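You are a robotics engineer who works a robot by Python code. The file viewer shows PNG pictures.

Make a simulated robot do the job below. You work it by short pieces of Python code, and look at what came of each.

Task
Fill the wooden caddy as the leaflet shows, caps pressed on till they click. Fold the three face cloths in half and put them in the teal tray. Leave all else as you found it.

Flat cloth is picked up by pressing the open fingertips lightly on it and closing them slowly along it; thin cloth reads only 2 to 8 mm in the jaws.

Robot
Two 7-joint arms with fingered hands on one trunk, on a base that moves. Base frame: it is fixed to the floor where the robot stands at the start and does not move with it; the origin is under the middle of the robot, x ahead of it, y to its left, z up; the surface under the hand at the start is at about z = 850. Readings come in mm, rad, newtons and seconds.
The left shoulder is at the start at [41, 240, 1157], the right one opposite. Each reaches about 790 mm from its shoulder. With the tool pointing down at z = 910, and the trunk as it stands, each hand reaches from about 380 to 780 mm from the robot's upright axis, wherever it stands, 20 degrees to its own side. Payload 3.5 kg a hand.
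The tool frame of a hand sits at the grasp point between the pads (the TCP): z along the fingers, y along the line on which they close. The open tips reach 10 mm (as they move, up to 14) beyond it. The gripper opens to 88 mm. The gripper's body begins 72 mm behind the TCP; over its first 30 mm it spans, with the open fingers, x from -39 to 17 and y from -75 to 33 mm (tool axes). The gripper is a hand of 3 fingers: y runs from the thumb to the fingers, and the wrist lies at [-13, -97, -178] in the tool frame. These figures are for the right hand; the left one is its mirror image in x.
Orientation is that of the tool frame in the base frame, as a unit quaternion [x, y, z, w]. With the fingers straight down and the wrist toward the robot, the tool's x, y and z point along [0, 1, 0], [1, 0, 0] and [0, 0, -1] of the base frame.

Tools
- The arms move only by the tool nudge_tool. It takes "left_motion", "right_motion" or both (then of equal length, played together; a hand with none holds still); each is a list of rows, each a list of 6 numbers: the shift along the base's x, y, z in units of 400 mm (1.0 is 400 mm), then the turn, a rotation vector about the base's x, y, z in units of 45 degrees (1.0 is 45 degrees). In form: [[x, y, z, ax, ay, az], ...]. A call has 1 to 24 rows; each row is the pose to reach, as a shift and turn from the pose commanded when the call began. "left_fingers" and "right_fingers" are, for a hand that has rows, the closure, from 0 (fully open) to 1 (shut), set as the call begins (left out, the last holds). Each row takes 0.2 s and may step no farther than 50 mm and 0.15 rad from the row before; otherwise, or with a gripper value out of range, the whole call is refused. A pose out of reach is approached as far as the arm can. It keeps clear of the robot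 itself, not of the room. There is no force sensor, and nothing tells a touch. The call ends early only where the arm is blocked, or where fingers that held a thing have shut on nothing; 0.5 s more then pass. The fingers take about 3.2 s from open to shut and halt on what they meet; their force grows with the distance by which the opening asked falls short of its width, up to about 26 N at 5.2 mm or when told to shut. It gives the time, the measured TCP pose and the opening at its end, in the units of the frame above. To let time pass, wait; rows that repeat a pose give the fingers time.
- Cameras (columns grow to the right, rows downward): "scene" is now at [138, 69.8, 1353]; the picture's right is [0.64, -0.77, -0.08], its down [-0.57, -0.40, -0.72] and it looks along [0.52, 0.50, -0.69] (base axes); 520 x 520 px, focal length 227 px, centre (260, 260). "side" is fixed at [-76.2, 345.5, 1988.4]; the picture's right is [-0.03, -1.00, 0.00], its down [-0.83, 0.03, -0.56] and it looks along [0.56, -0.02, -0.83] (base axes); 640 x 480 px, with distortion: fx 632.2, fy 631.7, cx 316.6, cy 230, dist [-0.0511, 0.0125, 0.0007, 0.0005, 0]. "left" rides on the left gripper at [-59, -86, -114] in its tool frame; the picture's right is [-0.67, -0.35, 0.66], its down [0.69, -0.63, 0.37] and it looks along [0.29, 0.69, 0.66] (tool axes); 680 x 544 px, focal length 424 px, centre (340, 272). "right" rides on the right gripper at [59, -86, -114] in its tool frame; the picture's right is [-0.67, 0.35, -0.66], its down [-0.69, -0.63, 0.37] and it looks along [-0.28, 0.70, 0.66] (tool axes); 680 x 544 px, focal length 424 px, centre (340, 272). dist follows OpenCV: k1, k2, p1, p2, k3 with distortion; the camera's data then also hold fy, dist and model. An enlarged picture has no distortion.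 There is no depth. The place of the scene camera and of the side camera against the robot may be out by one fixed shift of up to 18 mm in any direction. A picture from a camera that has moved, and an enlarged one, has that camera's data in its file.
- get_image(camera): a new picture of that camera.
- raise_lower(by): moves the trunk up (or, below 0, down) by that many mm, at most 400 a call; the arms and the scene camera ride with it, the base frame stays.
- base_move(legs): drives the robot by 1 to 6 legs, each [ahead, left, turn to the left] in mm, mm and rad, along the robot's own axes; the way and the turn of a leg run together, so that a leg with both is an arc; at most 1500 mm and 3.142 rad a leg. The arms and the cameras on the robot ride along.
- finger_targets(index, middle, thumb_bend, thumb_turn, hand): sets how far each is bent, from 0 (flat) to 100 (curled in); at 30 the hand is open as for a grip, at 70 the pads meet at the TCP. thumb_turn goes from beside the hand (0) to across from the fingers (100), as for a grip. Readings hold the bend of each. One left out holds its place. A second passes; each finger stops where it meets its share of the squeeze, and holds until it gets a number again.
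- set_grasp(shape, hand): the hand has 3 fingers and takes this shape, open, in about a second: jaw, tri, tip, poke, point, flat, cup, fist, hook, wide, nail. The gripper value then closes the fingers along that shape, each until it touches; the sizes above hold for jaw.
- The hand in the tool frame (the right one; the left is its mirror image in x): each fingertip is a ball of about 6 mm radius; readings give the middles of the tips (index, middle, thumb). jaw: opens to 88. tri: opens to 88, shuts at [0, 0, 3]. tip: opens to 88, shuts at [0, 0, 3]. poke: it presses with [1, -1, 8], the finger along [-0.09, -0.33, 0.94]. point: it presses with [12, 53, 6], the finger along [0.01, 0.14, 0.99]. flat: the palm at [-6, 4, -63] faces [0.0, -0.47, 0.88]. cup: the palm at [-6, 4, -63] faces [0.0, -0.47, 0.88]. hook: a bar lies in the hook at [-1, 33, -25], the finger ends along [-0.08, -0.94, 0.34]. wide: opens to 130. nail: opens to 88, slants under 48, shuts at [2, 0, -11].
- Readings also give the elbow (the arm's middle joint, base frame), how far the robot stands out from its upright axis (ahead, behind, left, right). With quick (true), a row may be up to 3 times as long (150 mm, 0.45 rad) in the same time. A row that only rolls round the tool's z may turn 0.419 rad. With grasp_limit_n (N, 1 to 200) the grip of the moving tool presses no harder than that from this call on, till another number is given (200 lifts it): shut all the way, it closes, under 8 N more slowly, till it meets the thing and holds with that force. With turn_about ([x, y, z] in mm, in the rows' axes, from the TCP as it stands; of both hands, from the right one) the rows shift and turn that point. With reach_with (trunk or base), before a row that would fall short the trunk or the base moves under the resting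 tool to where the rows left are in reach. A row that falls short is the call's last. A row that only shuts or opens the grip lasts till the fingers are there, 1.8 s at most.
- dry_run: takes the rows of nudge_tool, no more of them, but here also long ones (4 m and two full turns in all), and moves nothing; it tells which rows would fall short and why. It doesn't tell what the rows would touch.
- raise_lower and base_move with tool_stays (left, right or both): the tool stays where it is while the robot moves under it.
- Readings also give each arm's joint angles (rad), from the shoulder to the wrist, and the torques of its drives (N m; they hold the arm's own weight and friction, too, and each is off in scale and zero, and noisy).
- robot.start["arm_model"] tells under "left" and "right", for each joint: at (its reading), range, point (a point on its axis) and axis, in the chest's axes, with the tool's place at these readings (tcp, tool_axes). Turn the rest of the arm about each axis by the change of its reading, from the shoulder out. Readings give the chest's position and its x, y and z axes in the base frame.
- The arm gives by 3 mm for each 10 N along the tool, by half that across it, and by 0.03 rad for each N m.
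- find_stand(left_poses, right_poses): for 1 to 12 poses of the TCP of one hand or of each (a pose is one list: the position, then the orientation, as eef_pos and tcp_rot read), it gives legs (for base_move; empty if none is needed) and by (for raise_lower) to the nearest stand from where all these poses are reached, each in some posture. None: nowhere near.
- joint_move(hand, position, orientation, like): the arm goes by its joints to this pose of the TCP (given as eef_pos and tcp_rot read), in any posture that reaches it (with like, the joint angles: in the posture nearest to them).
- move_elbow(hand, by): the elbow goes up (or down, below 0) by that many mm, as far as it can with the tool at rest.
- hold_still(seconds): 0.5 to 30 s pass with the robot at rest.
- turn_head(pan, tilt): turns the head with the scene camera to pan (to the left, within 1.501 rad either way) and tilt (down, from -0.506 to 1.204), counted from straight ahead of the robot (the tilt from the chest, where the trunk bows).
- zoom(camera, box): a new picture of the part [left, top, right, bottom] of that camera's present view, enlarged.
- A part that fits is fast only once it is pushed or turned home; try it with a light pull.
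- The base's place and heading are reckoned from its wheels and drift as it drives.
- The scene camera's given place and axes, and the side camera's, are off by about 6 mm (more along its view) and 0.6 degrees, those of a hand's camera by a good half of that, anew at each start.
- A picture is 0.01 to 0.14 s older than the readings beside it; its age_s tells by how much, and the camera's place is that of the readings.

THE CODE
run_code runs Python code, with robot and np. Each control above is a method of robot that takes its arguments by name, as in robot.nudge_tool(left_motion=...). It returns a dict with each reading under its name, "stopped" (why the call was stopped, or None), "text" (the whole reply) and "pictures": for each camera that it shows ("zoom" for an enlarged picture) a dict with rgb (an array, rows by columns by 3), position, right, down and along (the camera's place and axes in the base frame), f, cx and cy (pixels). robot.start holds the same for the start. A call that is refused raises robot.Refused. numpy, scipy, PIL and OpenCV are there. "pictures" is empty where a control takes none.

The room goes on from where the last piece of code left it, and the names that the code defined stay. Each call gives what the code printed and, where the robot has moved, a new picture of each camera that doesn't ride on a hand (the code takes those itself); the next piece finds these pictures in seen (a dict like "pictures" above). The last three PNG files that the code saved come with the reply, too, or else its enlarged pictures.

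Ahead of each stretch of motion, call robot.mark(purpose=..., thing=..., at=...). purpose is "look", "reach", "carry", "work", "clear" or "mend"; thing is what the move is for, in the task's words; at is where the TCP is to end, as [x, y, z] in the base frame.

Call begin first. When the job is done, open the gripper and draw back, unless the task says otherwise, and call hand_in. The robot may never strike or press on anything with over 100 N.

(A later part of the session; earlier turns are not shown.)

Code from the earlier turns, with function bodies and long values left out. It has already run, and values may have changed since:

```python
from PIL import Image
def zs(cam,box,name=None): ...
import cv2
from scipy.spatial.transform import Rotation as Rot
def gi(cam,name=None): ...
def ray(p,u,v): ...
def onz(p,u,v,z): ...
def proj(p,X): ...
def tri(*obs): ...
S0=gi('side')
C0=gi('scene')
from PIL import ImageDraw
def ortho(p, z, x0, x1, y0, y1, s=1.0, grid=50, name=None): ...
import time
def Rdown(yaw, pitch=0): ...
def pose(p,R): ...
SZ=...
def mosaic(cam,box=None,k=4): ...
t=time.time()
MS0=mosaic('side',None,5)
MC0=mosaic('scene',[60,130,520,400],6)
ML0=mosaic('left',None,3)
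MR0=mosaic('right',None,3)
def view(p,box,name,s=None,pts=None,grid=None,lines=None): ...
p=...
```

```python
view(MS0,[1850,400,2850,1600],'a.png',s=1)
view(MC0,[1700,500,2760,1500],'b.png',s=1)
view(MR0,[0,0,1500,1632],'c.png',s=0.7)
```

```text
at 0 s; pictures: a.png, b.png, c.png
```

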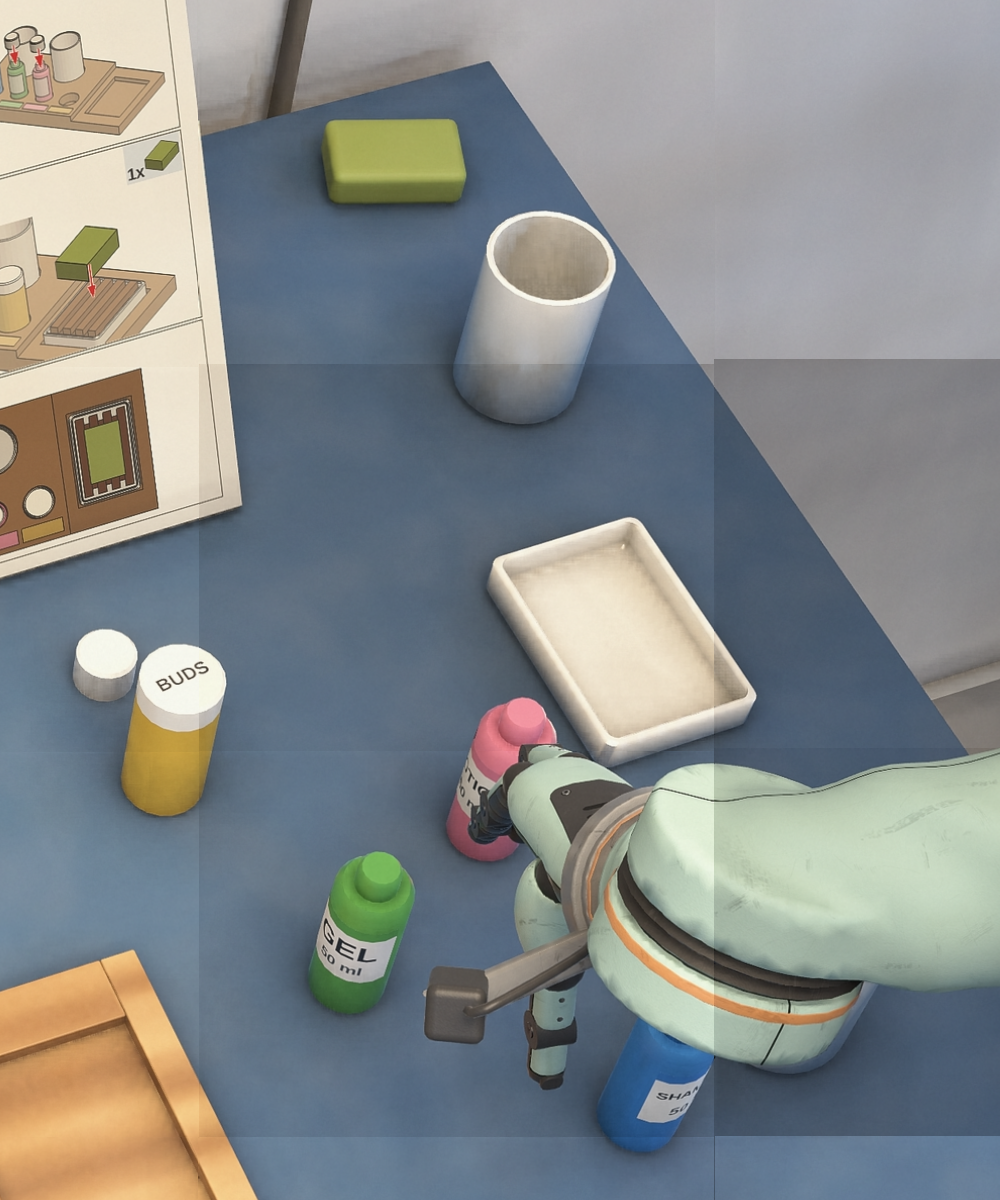

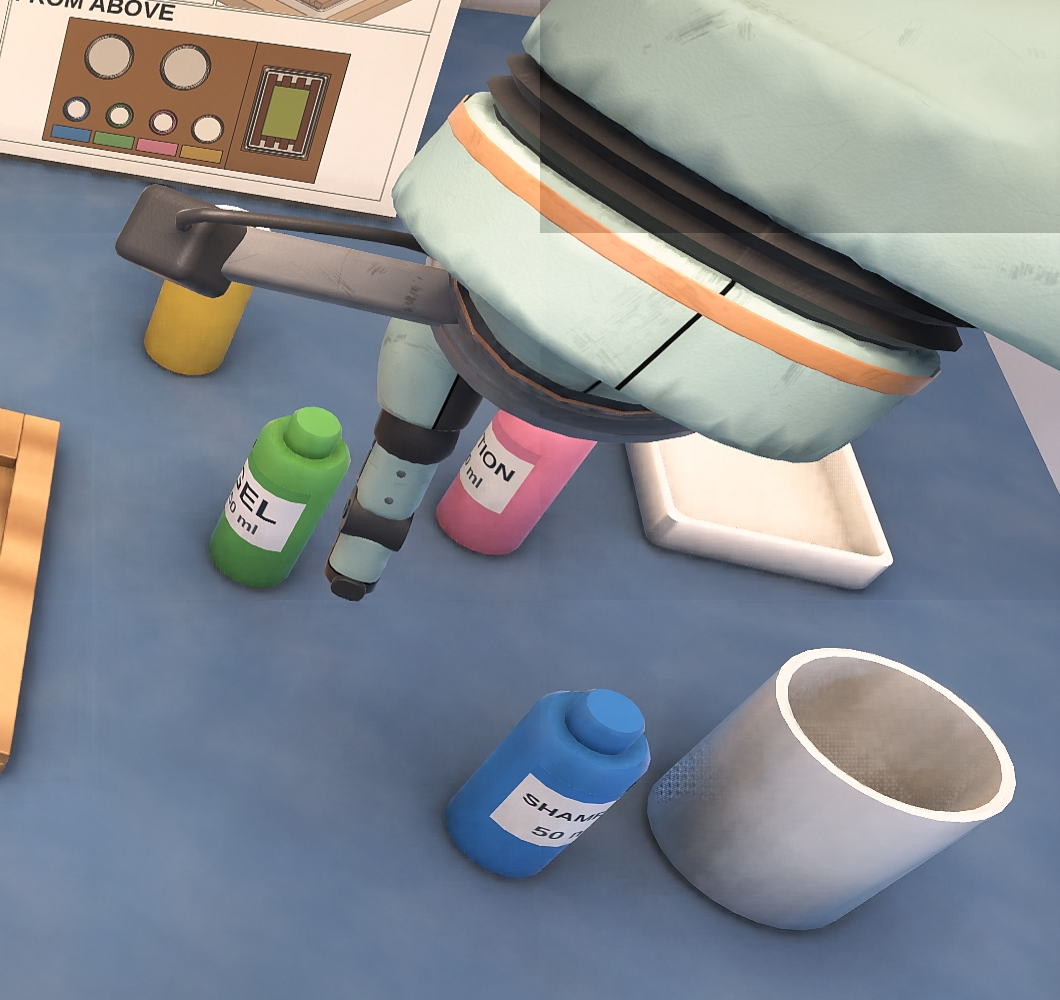

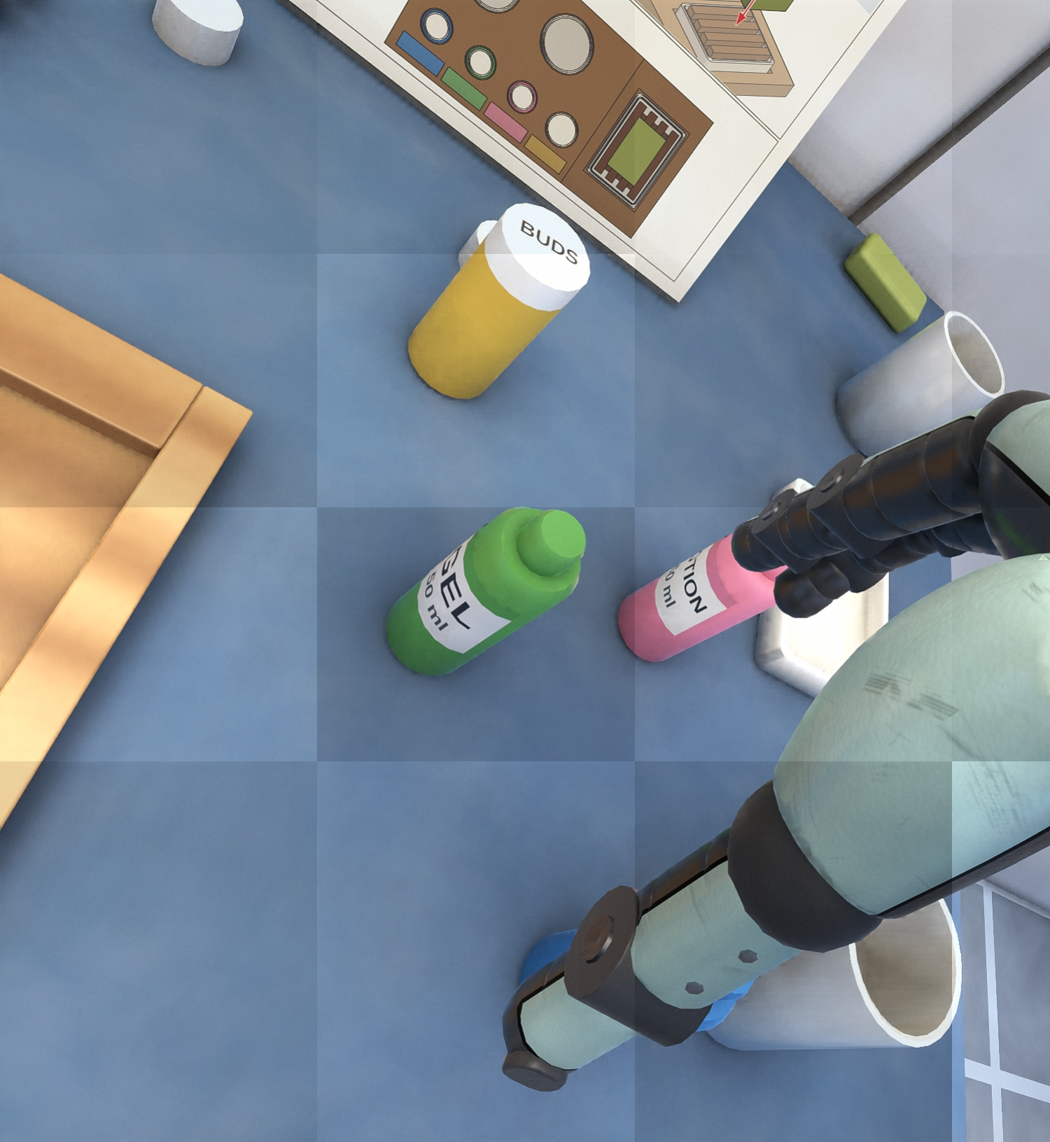

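```python
from scipy.optimize import least_squares
import scipy.sparse as sp
PICS={}; OBS=[]  # OBS: (pic, point, u, v, sigma px)
def addpic(name,p,stand=0):
    p['name']=name;p['stand']=stand
    if 'nom' not in p:
        R=np.array([p['right'],p['down'],p['along']],float).T
        U,_,Vt=np.linalg.svd(R);p['nom']=(np.array(p['position'],float),U@Vt)
    PICS[name]=p
for n,p in [('S0',MS0),('C0',MC0),('L0',ML0),('R0',MR0)]: addpic(n,p)
def addobs(pic,d,off=(0,0),s=1.,sig=1.5):
    for k,(u,v) in d.items(): OBS.append((pic,k,off[0]+u/s,off[1]+v/s,sig))
addobs('S0',dict(tBL=(87,488),tBR=(640,315),tFR=(802,686),tFL=(212,887),lBR=(884,250),lFR=(1060,608),rBL=(697,372),rBR=(876,316),rFR=(995,558),rFL=(810,621),
 shTL=(220,821),shBL=(233,862),geTR=(491,730),geBR=(504,770),loTL=(504,726),loTR=(630,683),loBR=(644,722),loBL=(518,766),buTL=(642,679),buTR=(766,637),buBR=(780,675),buBL=(656,718),
 kBL=(296,145),kBR=(511,99),kFR=(542,195),kFL=(323,244)),(1100,1100))
addobs('C0',dict(tBL=(236,154),tBR=(672,252),tFR=(578,555),tFL=(73,401),lBR=(910,322),lFR=(860,655),rBL=(689,316),rBR=(867,358),rFR=(827,579),rFL=(629,521),
 shTL=(115,367),shTR=(213,393),shBR=(198,424),shBL=(98,395),geTL=(223,397),geTR=(326,426),geBR=(313,459),geBL=(208,427),loTL=(336,431),loTR=(447,461),loBR=(435,495),loBL=(323,461),
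 buTL=(458,467),buTR=(576,498),buBR=(566,534),buBL=(447,498),kBL=(538,63),kBR=(700,101),kFR=(671,162),kFL=(501,118)),(850,600))
addobs('L0',dict(tBL=(64,654),tBR=(428,60),tFL=(504,1030),shTL=(434,914),shTR=(561,725),shBR=(636,767),shBL=(503,969),geTL=(572,708),geTR=(700,510),geBR=(788,537),geBL=(651,746),loTL=(714,491),
 kBL=(73,296),kBR=(194,114),kFR=(279,125),kFL=(133,321)),(900,0),0.7,2)
addobs('R0',dict(lBR=(252,412),rBR=(160,449),pBR=(680,303),aBL=(385,42),aBR=(632,237),aTR=(712,122),gtop=(561,534)),(0,0),0.7,2)
addobs('S0',dict(pBR=(241,506),aBR=(158,508),aTR=(140,369),gtop=(381,869)),(1850,400))
addobs('C0',dict(aBL=(42,139),aBR=(316,183),aTR=(351,55),gtop=(317,424)),(1700,500))
PT={}
CAL={c:np.zeros(6) for c in SZ}; STAND={0:np.zeros(3)}; PC={}
def campose(p,cal=None,st=None,pc=None):
    cal=CAL[p['cam']] if cal is None else cal
    o,R=p['nom']
    if pc is None: pc=PC.get(p.get('name'),np.zeros(6))
    c=cal+pc
    o=o+R@c[:3];R=R@Rot.from_rotvec(c[3:]/1000).as_matrix()
    if p['cam']!='side':
        st=STAND[p['stand']] if st is None else st
        Rz=Rot.from_rotvec([0,0,st[2]/1000]).as_matrix();c0=np.array([550,150,0.])
        o=Rz@(o-c0)+c0+[st[0],st[1],0];R=Rz@R
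    return o,R
def apply(p):
    o,R=campose(p);p['position']=o;p['right'],p['down'],p['along']=R.T;return p
def BA(verbose=True,extra=None):
    from collections import defaultdict
    byp=defaultdict(list)
    for o in OBS: byp[o[1]].append(o)
    names=[k for k,v in byp.items() if len({o[0] for o in v})>=2]
    for k in names:
        if k not in PT: PT[k]=tri(*[(PICS[o[0]],o[2],o[3]) for o in byp[k]])[0]
    cams=list(SZ);sts=[s for s in STAND if s!=0];pics=[n for n in PICS if PICS[n]['cam']!='side']
    ix={};x0=[]
    def reg(key,val): ix[key]=slice(len(x0),len(x0)+len(val));x0.extend(val)
    for c in cams: reg(('c',c),CAL[c])
    for s in sts: reg(('s',s),STAND[s])
    for n in pics: reg(('p',n),PC.get(n,np.zeros(6)))
    nc=len(x0)
    for k in names: reg(('x',k),PT[k])
    x=np.array(x0,float);ni={k:i for i,k in enumerate(names)}
    G={n:[o for o in OBS if o[0]==n and o[1] in ni] for n in PICS}
    G={n:(np.array([ni[o[1]] for o in g]),np.array([o[2:4] for o in g]),np.array([o[4] for o in g]),g) for n,g in G.items() if g}
    prior=np.zeros(len(x))
    for c in cams: prior[ix[('c',c)]]=1/np.array([10,10,12,8,8,8] if c in('side','scene') else [2.2,2.2,2.5,4,4,4])
    for s in sts: prior[ix[('s',s)]]=1/np.array([30,30,50.])
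    for n in pics: prior[ix[('p',n)]]=1/np.array([.5,.5,.5,1.5,1.5,1.5] if PICS[n]['cam']!='scene' else [4,4,4,3,3,3])
    def res(n,x):
        p=PICS[n];I,uv,sg,_=G[n]
        o,R=campose(p,x[ix[('c',p['cam'])]],x[ix[('s',p['stand'])]] if p['stand']!=0 else np.zeros(3),x[ix[('p',n)]] if ('p',n) in ix else np.zeros(6))
        c=(x[nc:].reshape(-1,3)[I]-o)@R
        return (c[:,:2]/c[:,2:]*p['f']+[p['cx'],p['cy']]-uv)/sg[:,None],c,R
    for it in range(12):
        rows=[];cols=[];vals=[];rr=[];r0=0
        for n in G:
            p=PICS[n];I,uv,sg,_=G[n];r,c,R=res(n,x);w=1/np.sqrt(1+(r**2).sum(1)/6);m=len(I)
            idx=list(range(len(x))[ix[('c',p['cam'])]])
            if ('p',n) in ix: idx+=list(range(len(x))[ix[('p',n)]])
            if p['stand']!=0 and p['cam']!='side': idx+=list(range(len(x))[ix[('s',p['stand'])]])
            for j in idx:
                y=x.copy();y[j]+=1e-3;d=((res(n,y)[0]-r)/1e-3*w[:,None]).ravel()
                rows.append(r0+np.arange(2*m));cols.append(np.full(2*m,j));vals.append(d)
            for a in range(2):
                D=(R[:,a][None]-c[:,a:a+1]/c[:,2:]*R[:,2][None])*p['f']/c[:,2:]*(w/sg)[:,None]
                for b in range(3): rows.append(r0+2*np.arange(m)+a);cols.append(nc+3*I+b);vals.append(D[:,b])
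            rr.append((r*w[:,None]).ravel());r0+=2*m
        # points known to be at one height
        for grp,sgm in LEVEL:
            g=[ni[k] for k in grp if k in ni]
            for a in g[1:]:
                rows+= [np.array([r0]),np.array([r0])];cols+=[np.array([nc+3*a+2]),np.array([nc+3*g[0]+2])];vals+=[np.array([1/sgm]),np.array([-1/sgm])]
                rr.append(np.array([(x[nc+3*a+2]-x[nc+3*g[0]+2])/sgm]));r0+=1
        J=sp.csr_matrix((np.concatenate(vals),(np.concatenate(rows),np.concatenate(cols))),shape=(r0,len(x)));r=np.concatenate(rr)
        H=(J.T@J+sp.diags(prior**2+1e-7)).tocsc();g=J.T@r+prior**2*x
        dx=-sp.linalg.spsolve(H,g);x+=dx
        if abs(dx).max()<0.01: break
    for c in cams: CAL[c]=x[ix[('c',c)]].copy()
    for s in sts: STAND[s]=x[ix[('s',s)]].copy()
    for n in pics: PC[n]=x[ix[('p',n)]].copy()
    for k in names: PT[k]=x[ix[('x',k)]].copy()
    for p in PICS.values(): apply(p)
    global BAres;BAres={n:(res(n,x)[0],G[n][3]) for n in G}
    if verbose:
        for c in cams: print(c,CAL[c])
        for s in sts: print('stand',s,STAND[s])
        for n in G:
            r=np.linalg.norm(BAres[n][0],axis=1);print(n,len(r),'med %.2f'%np.median(r),PC.get(n,''),[(G[n][3][i][1],round(r[i],1)) for i in np.where(r>3)[0]][:6])
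import scipy.sparse.linalg
LEVEL=[(['geTL','shTL','shTR','shBR','shBL','geTR','geBR','geBL','loTL','loTR','loBR','loBL','buTL','buTR','buBR','buBL'],0.2),(['tBL','tBR','tFR','tFL'],0.3),(['lBR','lFR','rBL','rBR','rFR','rFL'],0.3),(['kBL','kBR','kFR','kFL'],0.3)]
BA()
for k,v in PT.items(): print(k,v)
```

```text
side [-3.9  3.6 -9.8  1.5  3.2 -5.4]
scene [ -1.5  -3.3 -13.6  -0.5  -2.4  -4.3]
left [ 2.3 -0.9 -0.4  0.5  3.5  5.7]
right [-0.9 -2.2 -0.3  1.3 -4.8  0.5]
S0 30 med 0.59  []
C0 34 med 0.59 [-0.2 -0.5 -1.5 -0.1 -0.3 -0.6] []
L0 16 med 0.33 [ 0.1 -0.  -0.   0.1  0.5  0.8] [('kFR', np.float64(7.2))]
R0 7 med 0.29 [-0.  -0.1 -0.   0.2 -0.7  0.1] []
tBL [470.  480.5 882.7]
tBR [541.5 261.1 882.8]
tFR [380.6 209.1 882.6]
tFL [309.6 428.7 882.7]
lBR [574.8 157.9 872.1]
lFR [414.  106.1 872.1]
rBL [520.2 238.9 872.1]
rBR [544.2 164.2 872.1]
rFR [435.4 129.2 872.1]
rFL [411.3 203.3 872.1]
shTL [334.3 426.5 883.4]
shBL [318.3 421.3 883.4]
geTR [366.5 327.2 883.4]
geBR [350.8 322.  883.4]
loTL [367.7 322.4 883.4]
loTR [383.5 274.6 883.5]
loBR [367.8 269.6 883.4]
loBL [352.2 317.1 883.4]
buTL [384.6 269.7 883.4]
buTR [400.6 222.2 883.5]
buBR [385.  217.3 883.4]
buBL [369.4 264.9 883.4]
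kBL [632.2 400.4 872.7]
kBR [653.4 309.3 872.7]
kFR [604.3 297.8 872.7]
kFL [583.4 389.  872.7]
shTR [349.4 379.  883.5]
shBR [333.8 374.1 883.4]
geTL [350.8 374.8 883.4]
geBL [335.3 369.1 883.4]
pBR [820.1  81.2 855.7]
aBL [776.3 255.4 859.5]
aBR [811.5 122.  866.3]
aTR [844.5 133.5 924.3]
gtop [569.8  68.5 939.2]
at 0 s; pictures: none, as the robot has not moved
```

```python
from scipy.ndimage import map_coordinates, gaussian_filter
def rect(p,O,a,b,w,h,s):
    A,B=np.meshgrid((np.arange(int(w*s))+.5)/s,(np.arange(int(h*s))+.5)/s)
    P=O+A.reshape(-1,1)*a+B.reshape(-1,1)*b
    uv=proj(p,P)-.5;uv[((P-p['position'])@p['along'])<=0]=-99
    uv=uv.reshape(A.shape+(2,)).astype(np.float32)
    return cv2.remap(p['rgb'],uv[...,0],uv[...,1],cv2.INTER_LINEAR),uv
# leaflet plane
a_=np.array([0.3076,-0.9515,0]);up_=PT['aTR']-PT['aBR'];up_-=a_*(up_@a_);up_/=np.linalg.norm(up_)
LEAF=dict(O=PT['pBR']-a_*430+up_*300,a=a_,b=-up_,w=440,h=305)
def match_plane(ref,other,pl,tag,s=2.5,half=20,srch=12,npts=120,thr=0.85,sig=1.2):
    A,_=rect(PICS[ref],pl['O'],pl['a'],pl['b'],pl['w'],pl['h'],s);B,_=rect(PICS[other],pl['O'],pl['a'],pl['b'],pl['w'],pl['h'],s)
    gA=cv2.GaussianBlur(cv2.cvtColor(A,cv2.COLOR_RGB2GRAY),(0,0),1.2);gB=cv2.GaussianBlur(cv2.cvtColor(B,cv2.COLOR_RGB2GRAY),(0,0),1.2)
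    key=(ref,tag)
    if key not in FEAT:
        c=cv2.goodFeaturesToTrack(gA,npts,0.05,25,blockSize=9).reshape(-1,2).astype(int)
        FEAT[key]=[(int(x),int(y),proj(PICS[ref],pl['O']+pl['a']*(x+.5)/s+pl['b']*(y+.5)/s)[0]) for x,y in c];FEAT[key+('img',)]=gA
        for i,(x,y,uv) in enumerate(FEAT[key]): OBS.append((ref,f'{tag}{i}',uv[0],uv[1],sig))
    gA=FEAT[key+('img',)];n=0;m=half+srch
    for i,(x,y,uv) in enumerate(FEAT[key]):
        if x<m or y<m or x+m>=gA.shape[1] or y+m>=gA.shape[0]: continue
        W=gB[y-m:y+m+1,x-m:x+m+1]
        if (W==0).mean()>0.02: continue
        r=cv2.matchTemplate(W,gA[y-half:y+half+1,x-half:x+half+1],cv2.TM_CCOEFF_NORMED);_,mx,_,(j,k)=cv2.minMaxLoc(r)
        if mx<thr or j in(0,2*srch) or k in (0,2*srch): continue
        dx=j-srch+0.5*(r[k,j-1]-r[k,j+1])/(r[k,j-1]-2*r[k,j]+r[k,j+1]);dy=k-srch+0.5*(r[k-1,j]-r[k+1,j])/(r[k-1,j]-2*r[k,j]+r[k+1,j])
        q=proj(PICS[other],pl['O']+pl['a']*(x+dx+.5)/s+pl['b']*(y+dy+.5)/s)[0];OBS.append((other,f'{tag}{i}',q[0],q[1],sig));n+=1
    return n
FEAT={}
for o in ('C0','L0','R0'): print(o,match_plane('S0',o,LEAF,'lf',npts=200))
OBS=[o for o in OBS if not(o[0]=='L0' and o[1]=='kFR')]
BA()
def fitcircle(pics,c,r,fixz=False,fixr=False,rng=None,srch=(10,5,3),n=72,name=None):
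    x=np.array([*c,r],float)
    for sr in srch:
        E=[]
        for ip,p in enumerate(pics):
            th=np.linspace(0,2*np.pi,n,endpoint=False)
            if rng is not None and rng[ip] is not None:
                v=p['position'][:2]-x[:2];t0=np.arctan2(v[1],v[0]);th=t0+np.radians(np.linspace(rng[ip][0],rng[ip][1],n))
            P=lambda rr:np.stack([x[0]+rr*np.cos(th),x[1]+rr*np.sin(th),np.full(n,x[2])],1)
            u=proj(p,P(x[3]));tg=np.gradient(u,axis=0);nr=np.stack([tg[:,1],-tg[:,0]],1);nr/=np.linalg.norm(nr,axis=1)[:,None]
            t=np.arange(-sr-2,sr+2.01,.25);Q=u[:,None]+t[None,:,None]*nr[:,None]-.5
            I=np.stack([map_coordinates(p['rgb'][...,ch],[Q[...,1],Q[...,0]],order=1,output=float,mode='nearest') for ch in range(3)],-1)
            g=np.linalg.norm(gaussian_filter(I,(0,3,0),order=(0,1,0)),axis=2)[:,8:-8];k=g.argmax(1)
            ok=(g.max(1)>0.6)&(k>0)&(k<g.shape[1]-1)
            e=u+t[8:-8][k][:,None]*nr;E.append((p,th[ok],e[ok],nr[ok]))
        x0=x.copy()
        def f(y):
            rr=[((proj(p,np.stack([y[0]+y[3]*np.cos(th),y[1]+y[3]*np.sin(th),np.full(len(th),y[2])],1))-e)*nr).sum(1) for p,th,e,nr in E]
            return np.concatenate(rr+[[(y[2]-x0[2])*(1000 if fixz else 0),(y[3]-x0[3])*(1000 if fixr else 0)]])
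        s=least_squares(f,x,loss='soft_l1',f_scale=0.5);x=s.x
    if name: print(name,np.round(x,1),'med res %.2f'%np.median(abs(s.fun)),[len(e[1]) for e in E])
    return x
zt=PT['tBL'][2]
WELL={}
for nm,(u,v),r,ps in [('c1',(305,238),31,[MC0,ML0]),('c2',(489,284),31,[MC0,ML0,MS0]),('sh',(190,339),17.5,[MC0,ML0]),('ge',(298,369),17.5,[MC0,ML0,MS0]),('lo',(413,401),17.5,[MC0,ML0,MS0]),('bu',(535,435),19.5,[MC0,MS0])]:
    WELL[nm]=fitcircle(ps,onz(MC0,850+u,600+v,zt),r,name=nm)
for k in('tBL','tBR','tFR','tFL','lBR','lFR','rBL','rBR','rFR','rFL','pBR','gtop','kBL'): print(k,PT[k])
```

```text
C0 150
L0 0
R0 11
side [  1.7   2.1 -11.4   0.7  -1.2  -2.1]
scene [ -2.8  -3.5 -12.6  -0.9  -0.5  -4.8]
left [ 2.2 -1.   0.2 -0.2  3.3  7.2]
right [-1.  -2.1 -0.8  2.4 -5.   0.6]
S0 180 med 0.05  []
C0 184 med 0.06 [-0.4 -0.6 -1.4 -0.1 -0.1 -0.7] []
L0 15 med 0.34 [ 0.1 -0.1  0.  -0.   0.5  1. ] []
R0 18 med 0.08 [-0.  -0.1 -0.   0.3 -0.7  0.1] []
c1 [446.9 411.  881.5  30.4] med res 0.26 [71, 72]
c2 [475.9 320.6 881.9  30.4] med res 0.26 [72, 72, 72]
sh [366.7 411.3 882.   17.1] med res 0.25 [72, 72]
ge [383.6 359.2 881.9  17.2] med res 0.25 [72, 72, 72]
lo [400.5 306.9 881.9  17.2] med res 0.24 [72, 72, 72]
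bu [417.4 254.5 881.9  19.5] med res 0.02 [72, 72]
tBL [471.  481.3 881.9]
tBR [542.  261.5 882. ]
tFR [380.9 209.5 881.8]
tFL [310.1 429.4 881.8]
lBR [574.5 158.3 872.2]
lFR [413.8 106.6 872.2]
rBL [520.1 239.3 872.2]
rBR [544.  164.6 872.2]
rFR [435.2 129.7 872.3]
rFL [411.2 203.7 872.3]
pBR [818.7  82.  856.9]
gtop [568.6  69.  940.4]
kBL [633.4 401.  871.7]
at 0 s; pictures: none, as the robot has not moved
```

```python
def circ(p,x,n=60):
    th=np.linspace(0,2*np.pi,n);return proj(p,np.stack([x[0]+x[3]*np.cos(th),x[1]+x[3]*np.sin(th),np.full(n,x[2])],1))
OB={}
X=tri((MS0,1850+551,400+257),(MR0,974/.7,355/.7));print(X)
OB['cupB']=fitcircle([MS0,MR0],X[0],28,name='cupB rim',srch=(5,3))
X=tri((MC0,1700+896,500+735),(MR0,905/.7,965/.7));print(X)
OB['cupA']=fitcircle([MC0],onz(MC0,1700+896,500+735,OB['cupB'][2]),28.5,fixz=True,name='cupA rim',srch=(6,3))
OB['green']=fitcircle([MS0,MC0,MR0],PT['gtop'],8.5,name='green top',srch=(4,3))
OB['pink']=fitcircle([MS0],onz(MS0,1850+525,400+714,OB['green'][2]),8.5,fixz=True,name='pink top',srch=(4,3))
OB['blue']=fitcircle([MC0],onz(MC0,1700+610,500+714,OB['green'][2]),8.5,fixz=True,name='blue top',srch=(4,3))
X=tri((MS0,1850+182,400+680),(MR0,543/.7,247/.7));print(X)
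OB['buds']=fitcircle([MS0,MR0],X[0],18,name='buds top',srch=(5,3))
X=tri((MS0,1286,1481),(MC0,850+354,600+143),(ML0,900+101/.7,506/.7));print(X)
OB['cap1']=fitcircle([MS0,MC0,ML0],X[0],13,name='cap1',srch=(4,3))
X=tri((MS0,1659,1115),(MC0,850+777,600+78),(ML0,900+189/.7,48/.7));print(X)
OB['cap2']=fitcircle([MS0,MC0,ML0],X[0],13,name='cap2',srch=(4,3))
OB['cap3']=fitcircle([MS0],onz(MS0,1850+106,400+655,OB['cap2'][2]),13,fixz=True,name='cap3',srch=(4,3))
B={}
for k,r,ps in [('green',16,[MS0,MC0,MR0]),('buds',18,[MS0,MC0,MR0]),('cap2',13.3,[MS0,MC0,ML0,MR0]),('cupB',28,[MS0,MR0]),('pink',16,[MS0,MC0,MR0]),('blue',16,[MS0,MC0]),('cupA',28,[MC0])]:
    B[k]=fitcircle(ps,[*OB[k][:2],855],r,rng=[(-80,80)]*len(ps),name=k+' base',srch=(8,4,3),fixr=(k=='cupA'))
view(MS0,[1850,400,2850,1600],'a.png',s=1,lines=[circ(MS0,x) for x in list(OB.values())+list(B.values())])
view(MC0,[1700,500,2760,1500],'b.png',s=1,lines=[circ(MC0,x) for x in list(OB.values())+list(B.values())])
print(onz(MS0,2775,1095,0),onz(MS0,3190,950,0))
```

```text
(array([896. , -57.7, 935.2]), [0.0, 0.0])
cupB rim [897.9 -57.8 934.5  27.8] med res 0.53 [65, 66]
(array([ 541. , -105.4,  940.4]), [1.7, 1.7])
cupA rim [ 549.8 -109.4  934.5   27.7] med res 0.90 [63]
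green top [567.9  68.9 941.    8.5] med res 0.42 [38, 50, 62]
pink top [641.3  -1.  941.    7.6] med res 0.18 [70]
blue top [501.  -39.9 941.    8.6] med res 0.58 [67]
(array([669.7, 135.2, 929.2]), [0.6, 0.6])
buds top [670.  134.5 930.   18. ] med res 0.25 [72, 71]
(array([524.3, 445.2, 868.5]), [0.2, 0.2, 0.3])
cap1 [523.4 445.  869.8  13.5] med res 0.27 [72, 72, 72]
(array([696.9, 286.7, 871.1]), [0.6, 0.7, 0.5])
cap2 [696.4 286.8 870.8  13.5] med res 0.57 [72, 72, 71]
cap3 [726.5 154.7 870.8  13.4] med res 0.02 [72]
green base [568.1  68.5 853.7  15.9] med res 0.42 [67, 71, 71]
buds base [669.9 134.3 853.4  17.8] med res 0.24 [72, 72, 72]
cap2 base [697.2 286.2 852.3  13.7] med res 0.65 [72, 72, 63, 72]
cupB base [894.4 -57.4 853.9  28.7] med res 0.24 [72, 59]
pink base [640.5  -0.9 853.9  15.9] med res 0.25 [72, 72, 72]
blue base [501.3 -40.2 853.7  15.9] med res 0.23 [68, 72]
cupA base [ 561.4 -114.1  834.9   28. ] med res 0.50 [52]
[1295.3 -620.1    0. ] [1425.9 -985.5    0. ]
at 0 s; pictures: a.png, b.png
```

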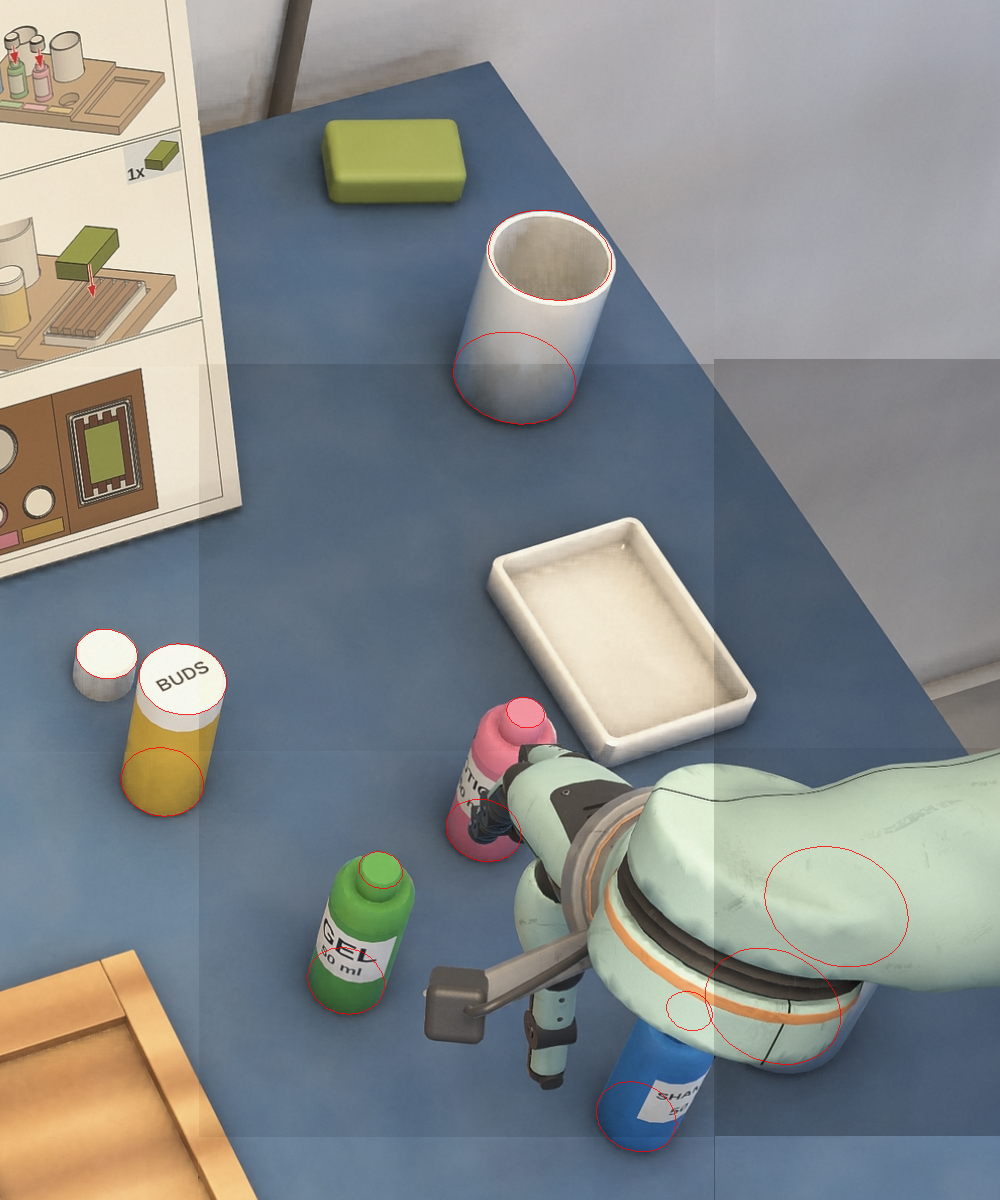

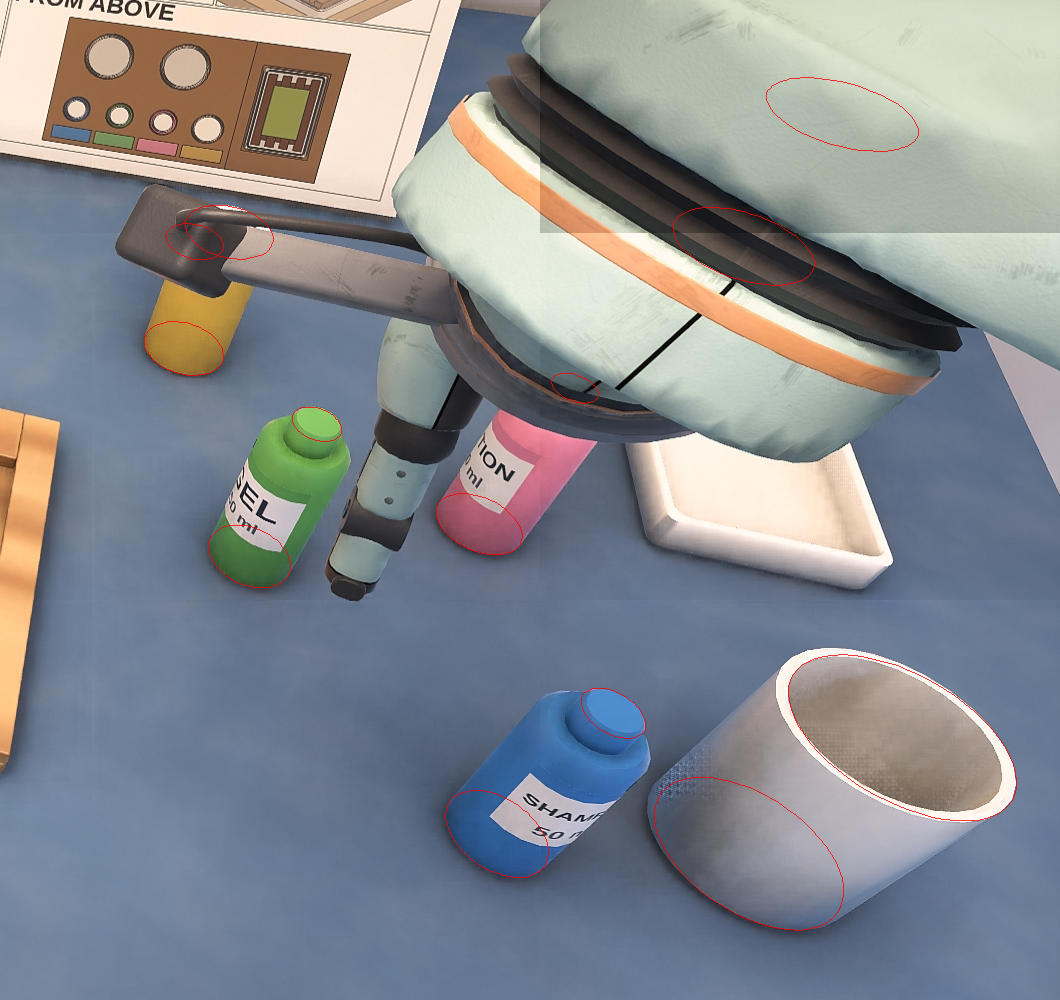

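```python
ZT=852.
C0['cam']='scene';addpic('C0full',C0);PC['C0full']=PC['C0'];apply(C0);del PICS['C0full']
for z in (150,250,350):
    print(z,[onz(C0,u/2,v/2,z)[:2] for u,v in[(437,937),(487,885),(548,871),(600,895),(730,1040)]])
nU=np.array([0.9515,0.3076]);nV=np.array([-0.3076,0.9515])
uv=lambda P:np.array([np.dot(P[:2],nU),np.dot(P[:2],nV)])
print('table', [uv(onz(MS0,u,v,ZT)) for u,v in[(2339,462),(3110,1620),(1955,2045)]])
for k in OB: print(k,uv(OB[k]))
for k in WELL: print(k,uv(WELL[k]))
zs('scene',[0,260,400,520],'a.png');zs('side',[400,290,640,480],'b.png')
view(MS0,[0,700,1400,2400],'c.png',s=0.6)
```

```text
150 [array([ 18.6, 315.5]), array([142.6, 293.5]), array([243.3, 208.1]), array([279.7, 101.2]), array([ 257. , -176.8])]
250 [array([ 27.9, 295. ]), array([141.7, 274.8]), array([234.1, 196.5]), array([267.5,  98.4]), array([ 246.6, -156.7])]
350 [array([ 37.1, 274.6]), array([140.7, 256.2]), array([224.8, 184.9]), array([255.3,  95.6]), array([ 236.3, -136.7])]
table [array([1029.9, -418.2]), array([ 341. , -404.4]), array([337.9,  96.5])]
cupB [ 836.6 -331.2]
cupA [ 489.5 -273.2]
green [ 561.5 -109.1]
pink [ 609.9 -198.3]
blue [ 464.5 -192. ]
buds [678.9 -78.1]
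cap1 [634.9 262.5]
cap2 [750.8  58.7]
cap3 [738.8 -76.3]
c1 [551.7 253.6]
c2 [551.4 158.7]
sh [475.4 278.6]
ge [475.5 223.7]
lo [475.5 168.8]
bu [475.5 113.8]
at 0 s; pictures: a.png, b.png, c.png
```

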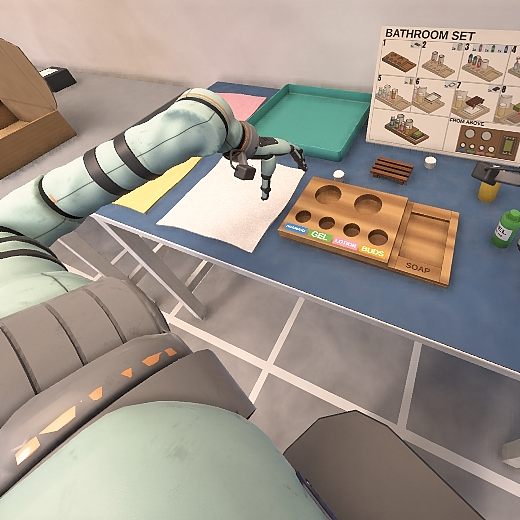

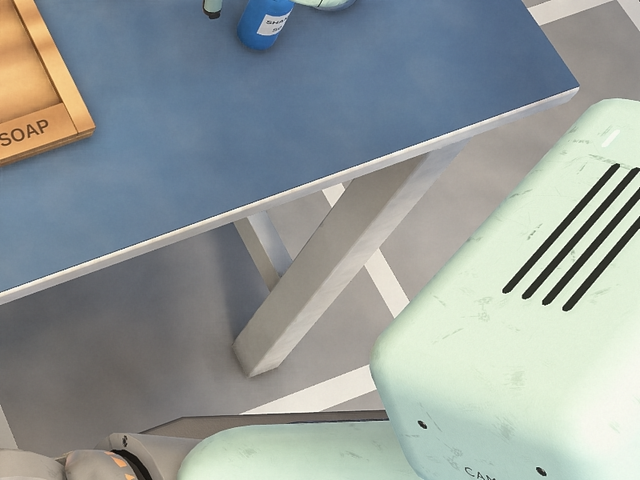

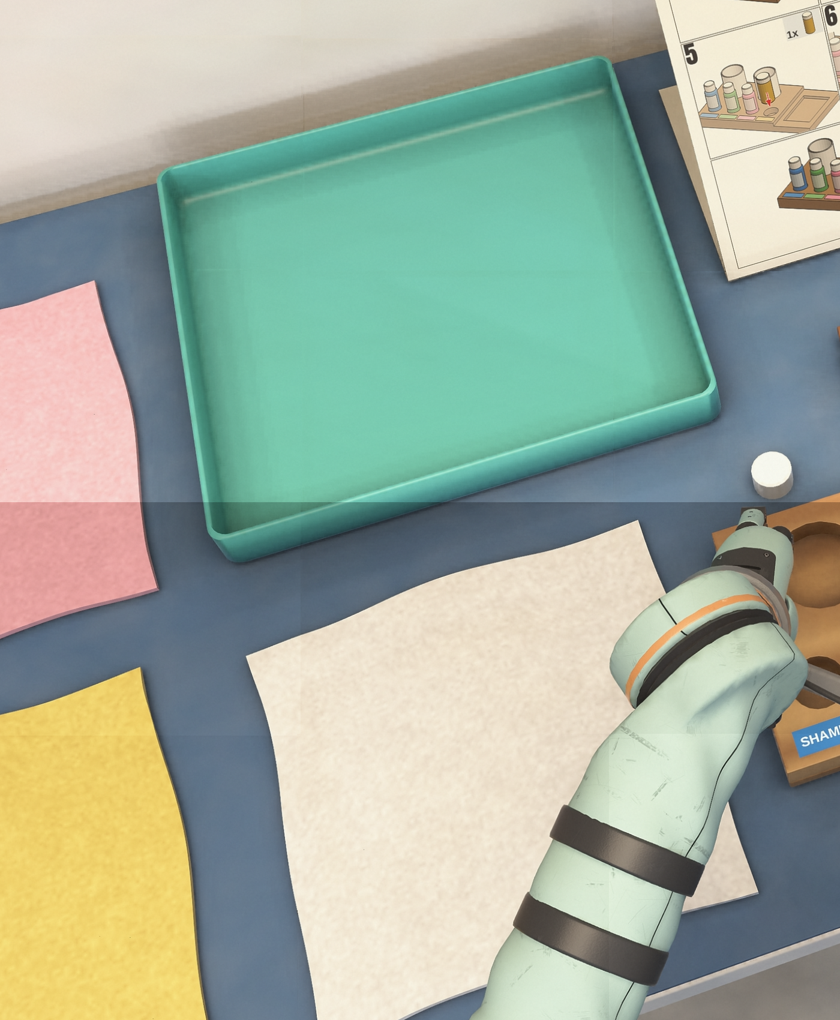

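```python
ST=dict(robot.start)
AM=robot.start['arm_model']
def cur(h): return np.array(ST[h+'_eef_pos'],float),Rot.from_quat(ST[h+'_tcp_rot'])
def row(p0,R0_,p,R): return [float(a) for a in np.r_[(np.array(p)-p0)/400,(R*R0_.inv()).as_rotvec()/(np.pi/4)]]
p0,Rr=cur('right')
for x in (690,720,760,800,850,900,950,1000):
    r=robot.dry_run(right_motion=[row(p0,Rr,[x,-240,865],Rdown(0))]);print(x,r['text'])
print(r.keys())
print('leg',uv(onz(MS0,490*5,433*5,0)), uv(onz(C0,158,365,0)), uv(onz(C0,388,478,0)))
```

```text
690 every row is in reach
right fingertips at the last pose, as now bent (base frame): [[738.0, -236.0, 865.0], [739.0, -250.0, 864.0], [639.0, -241.0, 865.0]]
720 every row is in reach
right fingertips at the last pose, as now bent (base frame): [[768.0, -236.0, 865.0], [769.0, -250.0, 864.0], [669.0, -241.0, 865.0]]
760 right hand would fall short: row 1 (row 1: joint 7 at its end (1 is at the shoulder); short by 25.0 mm and 0.0 rad; the last pose is in reach with the trunk moved by -150.0 mm; with reach_with the robot looks for a place from which the rows are in reach)
right fingertips at the last pose, as now bent (base frame): [[808.0, -236.0, 865.0], [809.0, -250.0, 864.0], [709.0, -241.0, 865.0]]
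800 right hand would fall short: row 1 (row 1: joint 7 at its end (1 is at the shoulder); short by 75.0 mm and 0.0 rad; the last pose is in reach with the trunk moved by -200.0 mm; with reach_with the robot looks for a place from which the rows are in reach)
right fingertips at the last pose, as now bent (base frame): [[848.0, -236.0, 865.0], [849.0, -250.0, 864.0], [749.0, -241.0, 865.0]]
850 right hand would fall short: row 1 (row 1: joint 7 at its end (1 is at the shoulder); short by 134.0 mm and 0.0 rad; no clear posture reaches the last pose from here; it does with the base 100.0 mm ahead and 0.0 to the left and the trunk moved by -150.0; with reach_with the robot looks for a place from which the rows are in reach)
right fingertips at the last pose, as now bent (base frame): [[898.0, -236.0, 865.0], [899.0, -250.0, 864.0], [799.0, -241.0, 865.0]]
900 right hand would fall short: row 1 (row 1: joint 7 at its end (1 is at the shoulder); short by 191.0 mm and 0.0 rad; no clear posture reaches the last pose from here; it does with the base 200.0 mm ahead and 0.0 to the left; with reach_with the robot looks for a place from which the rows are in reach)
right fingertips at the last pose, as now bent (base frame): [[948.0, -236.0, 865.0], [949.0, -250.0, 864.0], [849.0, -241.0, 865.0]]
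950 right hand would fall short: row 1 (row 1: joint 7 at its end (1 is at the shoulder); short by 246.0 mm and 0.0 rad; no clear posture reaches the last pose from here; it does with the base 200.0 mm ahead and 0.0 to the left and the trunk moved by -150.0; with reach_with the robot looks for a place from which the rows are in reach)
right fingertips at the last pose, as now bent (base frame): [[998.0, -236.0, 865.0], [999.0, -250.0, 864.0], [899.0, -241.0, 865.0]]
1000 right hand would fall short: row 1 (row 1: joint 7 at its end (1 is at the shoulder); short by 301.0 mm and 0.0 rad; no clear posture reaches the last pose from here; it does with the base 300.0 mm ahead and 0.0 to the left; with reach_with the robot looks for a place from which the rows are in reach)
right fingertips at the last pose, as now bent (base frame): [[1048.0, -236.0, 865.0], [1049.0, -250.0, 864.0], [949.0, -241.0, 865.0]]
dict_keys(['stopped', 'text', 'right hand would fall short', 'right fingertips at the last pose, as now bent (base frame)', 'pictures'])
leg [ 395.9 -356.6] [379.8 905.8] [ 354.4 -359.7]
at 0 s; pictures: scene, side
```

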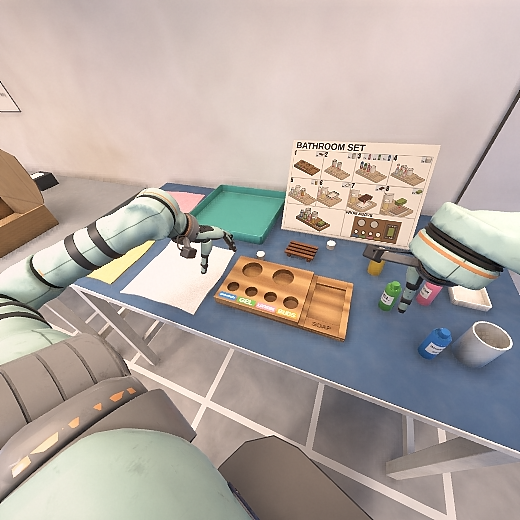

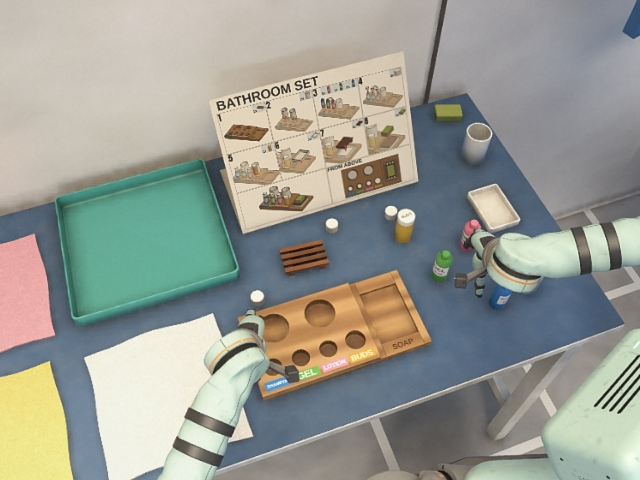

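```python
def fk(h,q,pts=False):
    m=AM[h];R=np.eye(3);t=np.zeros(3);J=[]
    for i in range(7):
        a=np.array(m['axis'][i]);a=a/np.linalg.norm(a);p=np.array(m['point'][i])
        J.append((R@p+t,R@a))
        Ri=Rot.from_rotvec(a*(q[i]-m['at'][i])).as_matrix();t=R@(p-Ri@p)+t;R=R@Ri
    return R@np.array(m['tcp'])+t,R@np.array(m['tool_axes']).T,J
def chest(st=None):
    st=st or ST;return np.array(st['chest position'],float),np.array(st['chest axes'],float).T
for h in('left','right'):
    p,R,J=fk(h,ST[h+'_joint angles']);c,Rc=chest();print(c+Rc@p,ST[h+'_eef_pos'],(Rc@R).round(2).tolist(),[(c+Rc@j[0]).round().tolist() for j in J])
def ik(h,p,R,q0,ch=None,it=60,mid=0.02):
    c,Rc=ch or chest();p=Rc.T@(np.array(p,float)-c);R=Rc.T@R.as_matrix();q=np.array(q0,float);rg=np.array(AM[h]['range']);lo,hi=rg[:,0]+.03,rg[:,1]-.03
    for _ in range(it):
        P,Rr,J=fk(h,q);e=np.r_[p-P,Rot.from_matrix(R@Rr.T).as_rotvec()*200]
        A=np.array([np.r_[np.cross(a,P-o),a*200] for o,a in J]).T
        if np.linalg.norm(e)<0.3: break
        free=np.ones(7)
        for k in range(3):
            Af=A*free;dq=Af.T@np.linalg.solve(Af@Af.T+np.eye(6)*100,e)
            b=((q+dq<lo)&(q<=lo+1e-6))|((q+dq>hi)&(q>=hi-1e-6))
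            if not b.any(): break
            free[b]=0
        dq*=min(1,.3/abs(dq).max());q=np.clip(q+dq,lo,hi)
    return q,float(np.linalg.norm(e))
def XY(u,v): return u*nU+v*nV
def P3(u,v,z): return np.r_[XY(u,v),z]
TY=17.9
soap=onz(MS0,1850+394,400+148,876);print('soap',soap,uv(soap))
for nm,ps in [('soap',[pose([*soap[:2],868],Rdown(0))]),('soap30',[pose([*soap[:2],868],Rdown(0,30))]),('far',[pose(P3(1020,0,900),Rdown(TY))]),('far2',[pose(P3(1200,200,1000),Rdown(TY))]),
   ('cupB+wells',[pose([895,-58,915],Rdown(0)),pose([447,411,925],Rdown(50)),pose([367,411,925],Rdown(50))]),
   ('cupB+wells2',[pose([895,-58,915],Rdown(0)),pose([447,411,925],Rdown(TY)),pose([367,411,925],Rdown(TY))])]:
    r=robot.find_stand(right_poses=ps);print(nm,r['text'].replace('\n',' '))
```

```text
[356.  429.7 981.5] [358.4, 431.3, 979.1] [[0.0, 1.0, 0.0], [1.0, -0.0, 0.0], [0.0, 0.0, -1.0]] [[48.0, 173.0, 1155.0], [41.0, 240.0, 1157.0], [19.0, 325.0, 1137.0], [-6.0, 532.0, 1093.0], [87.0, 521.0, 1113.0], [259.0, 443.0, 1159.0], [292.0, 442.0, 1115.0]]
[ 481.4   41.6 1023.6] [483.5, 43.1, 1021.3] [[-0.0, 1.0, 0.0], [1.0, 0.0, 0.0], [0.0, 0.0, -1.0]] [[48.0, -173.0, 1155.0], [70.0, -232.0, 1179.0], [153.0, -244.0, 1212.0], [354.0, -246.0, 1282.0], [382.0, -156.0, 1262.0], [384.0, 29.0, 1201.0], [417.0, 29.0, 1157.0]]
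soap [1025.2  -15.6  876. ] [ 970.7 -330.1]
soap legs: [[225.0, 0.0, 0.0], [0.0, 0.0, 1.047]] by: -100.0
soap30 legs: [[225.0, 75.0, 0.0], [0.0, 0.0, 0.262]] by: -100.0
far legs: [[150.0, 225.0, 0.0], [0.0, 0.0, 1.047]] by: -100.0
far2 legs: [[1200.0, 1125.0, 0.0], [0.0, 0.0, -1.047]] by: 0.0
cupB+wells legs: [[150.0, 75.0, 0.0], [0.0, 0.0, 0.524]] by: 0.0
cupB+wells2 legs: [[150.0, 75.0, 0.0], [0.0, 0.0, 0.524]] by: 0.0
at 0 s; pictures: scene, side
```

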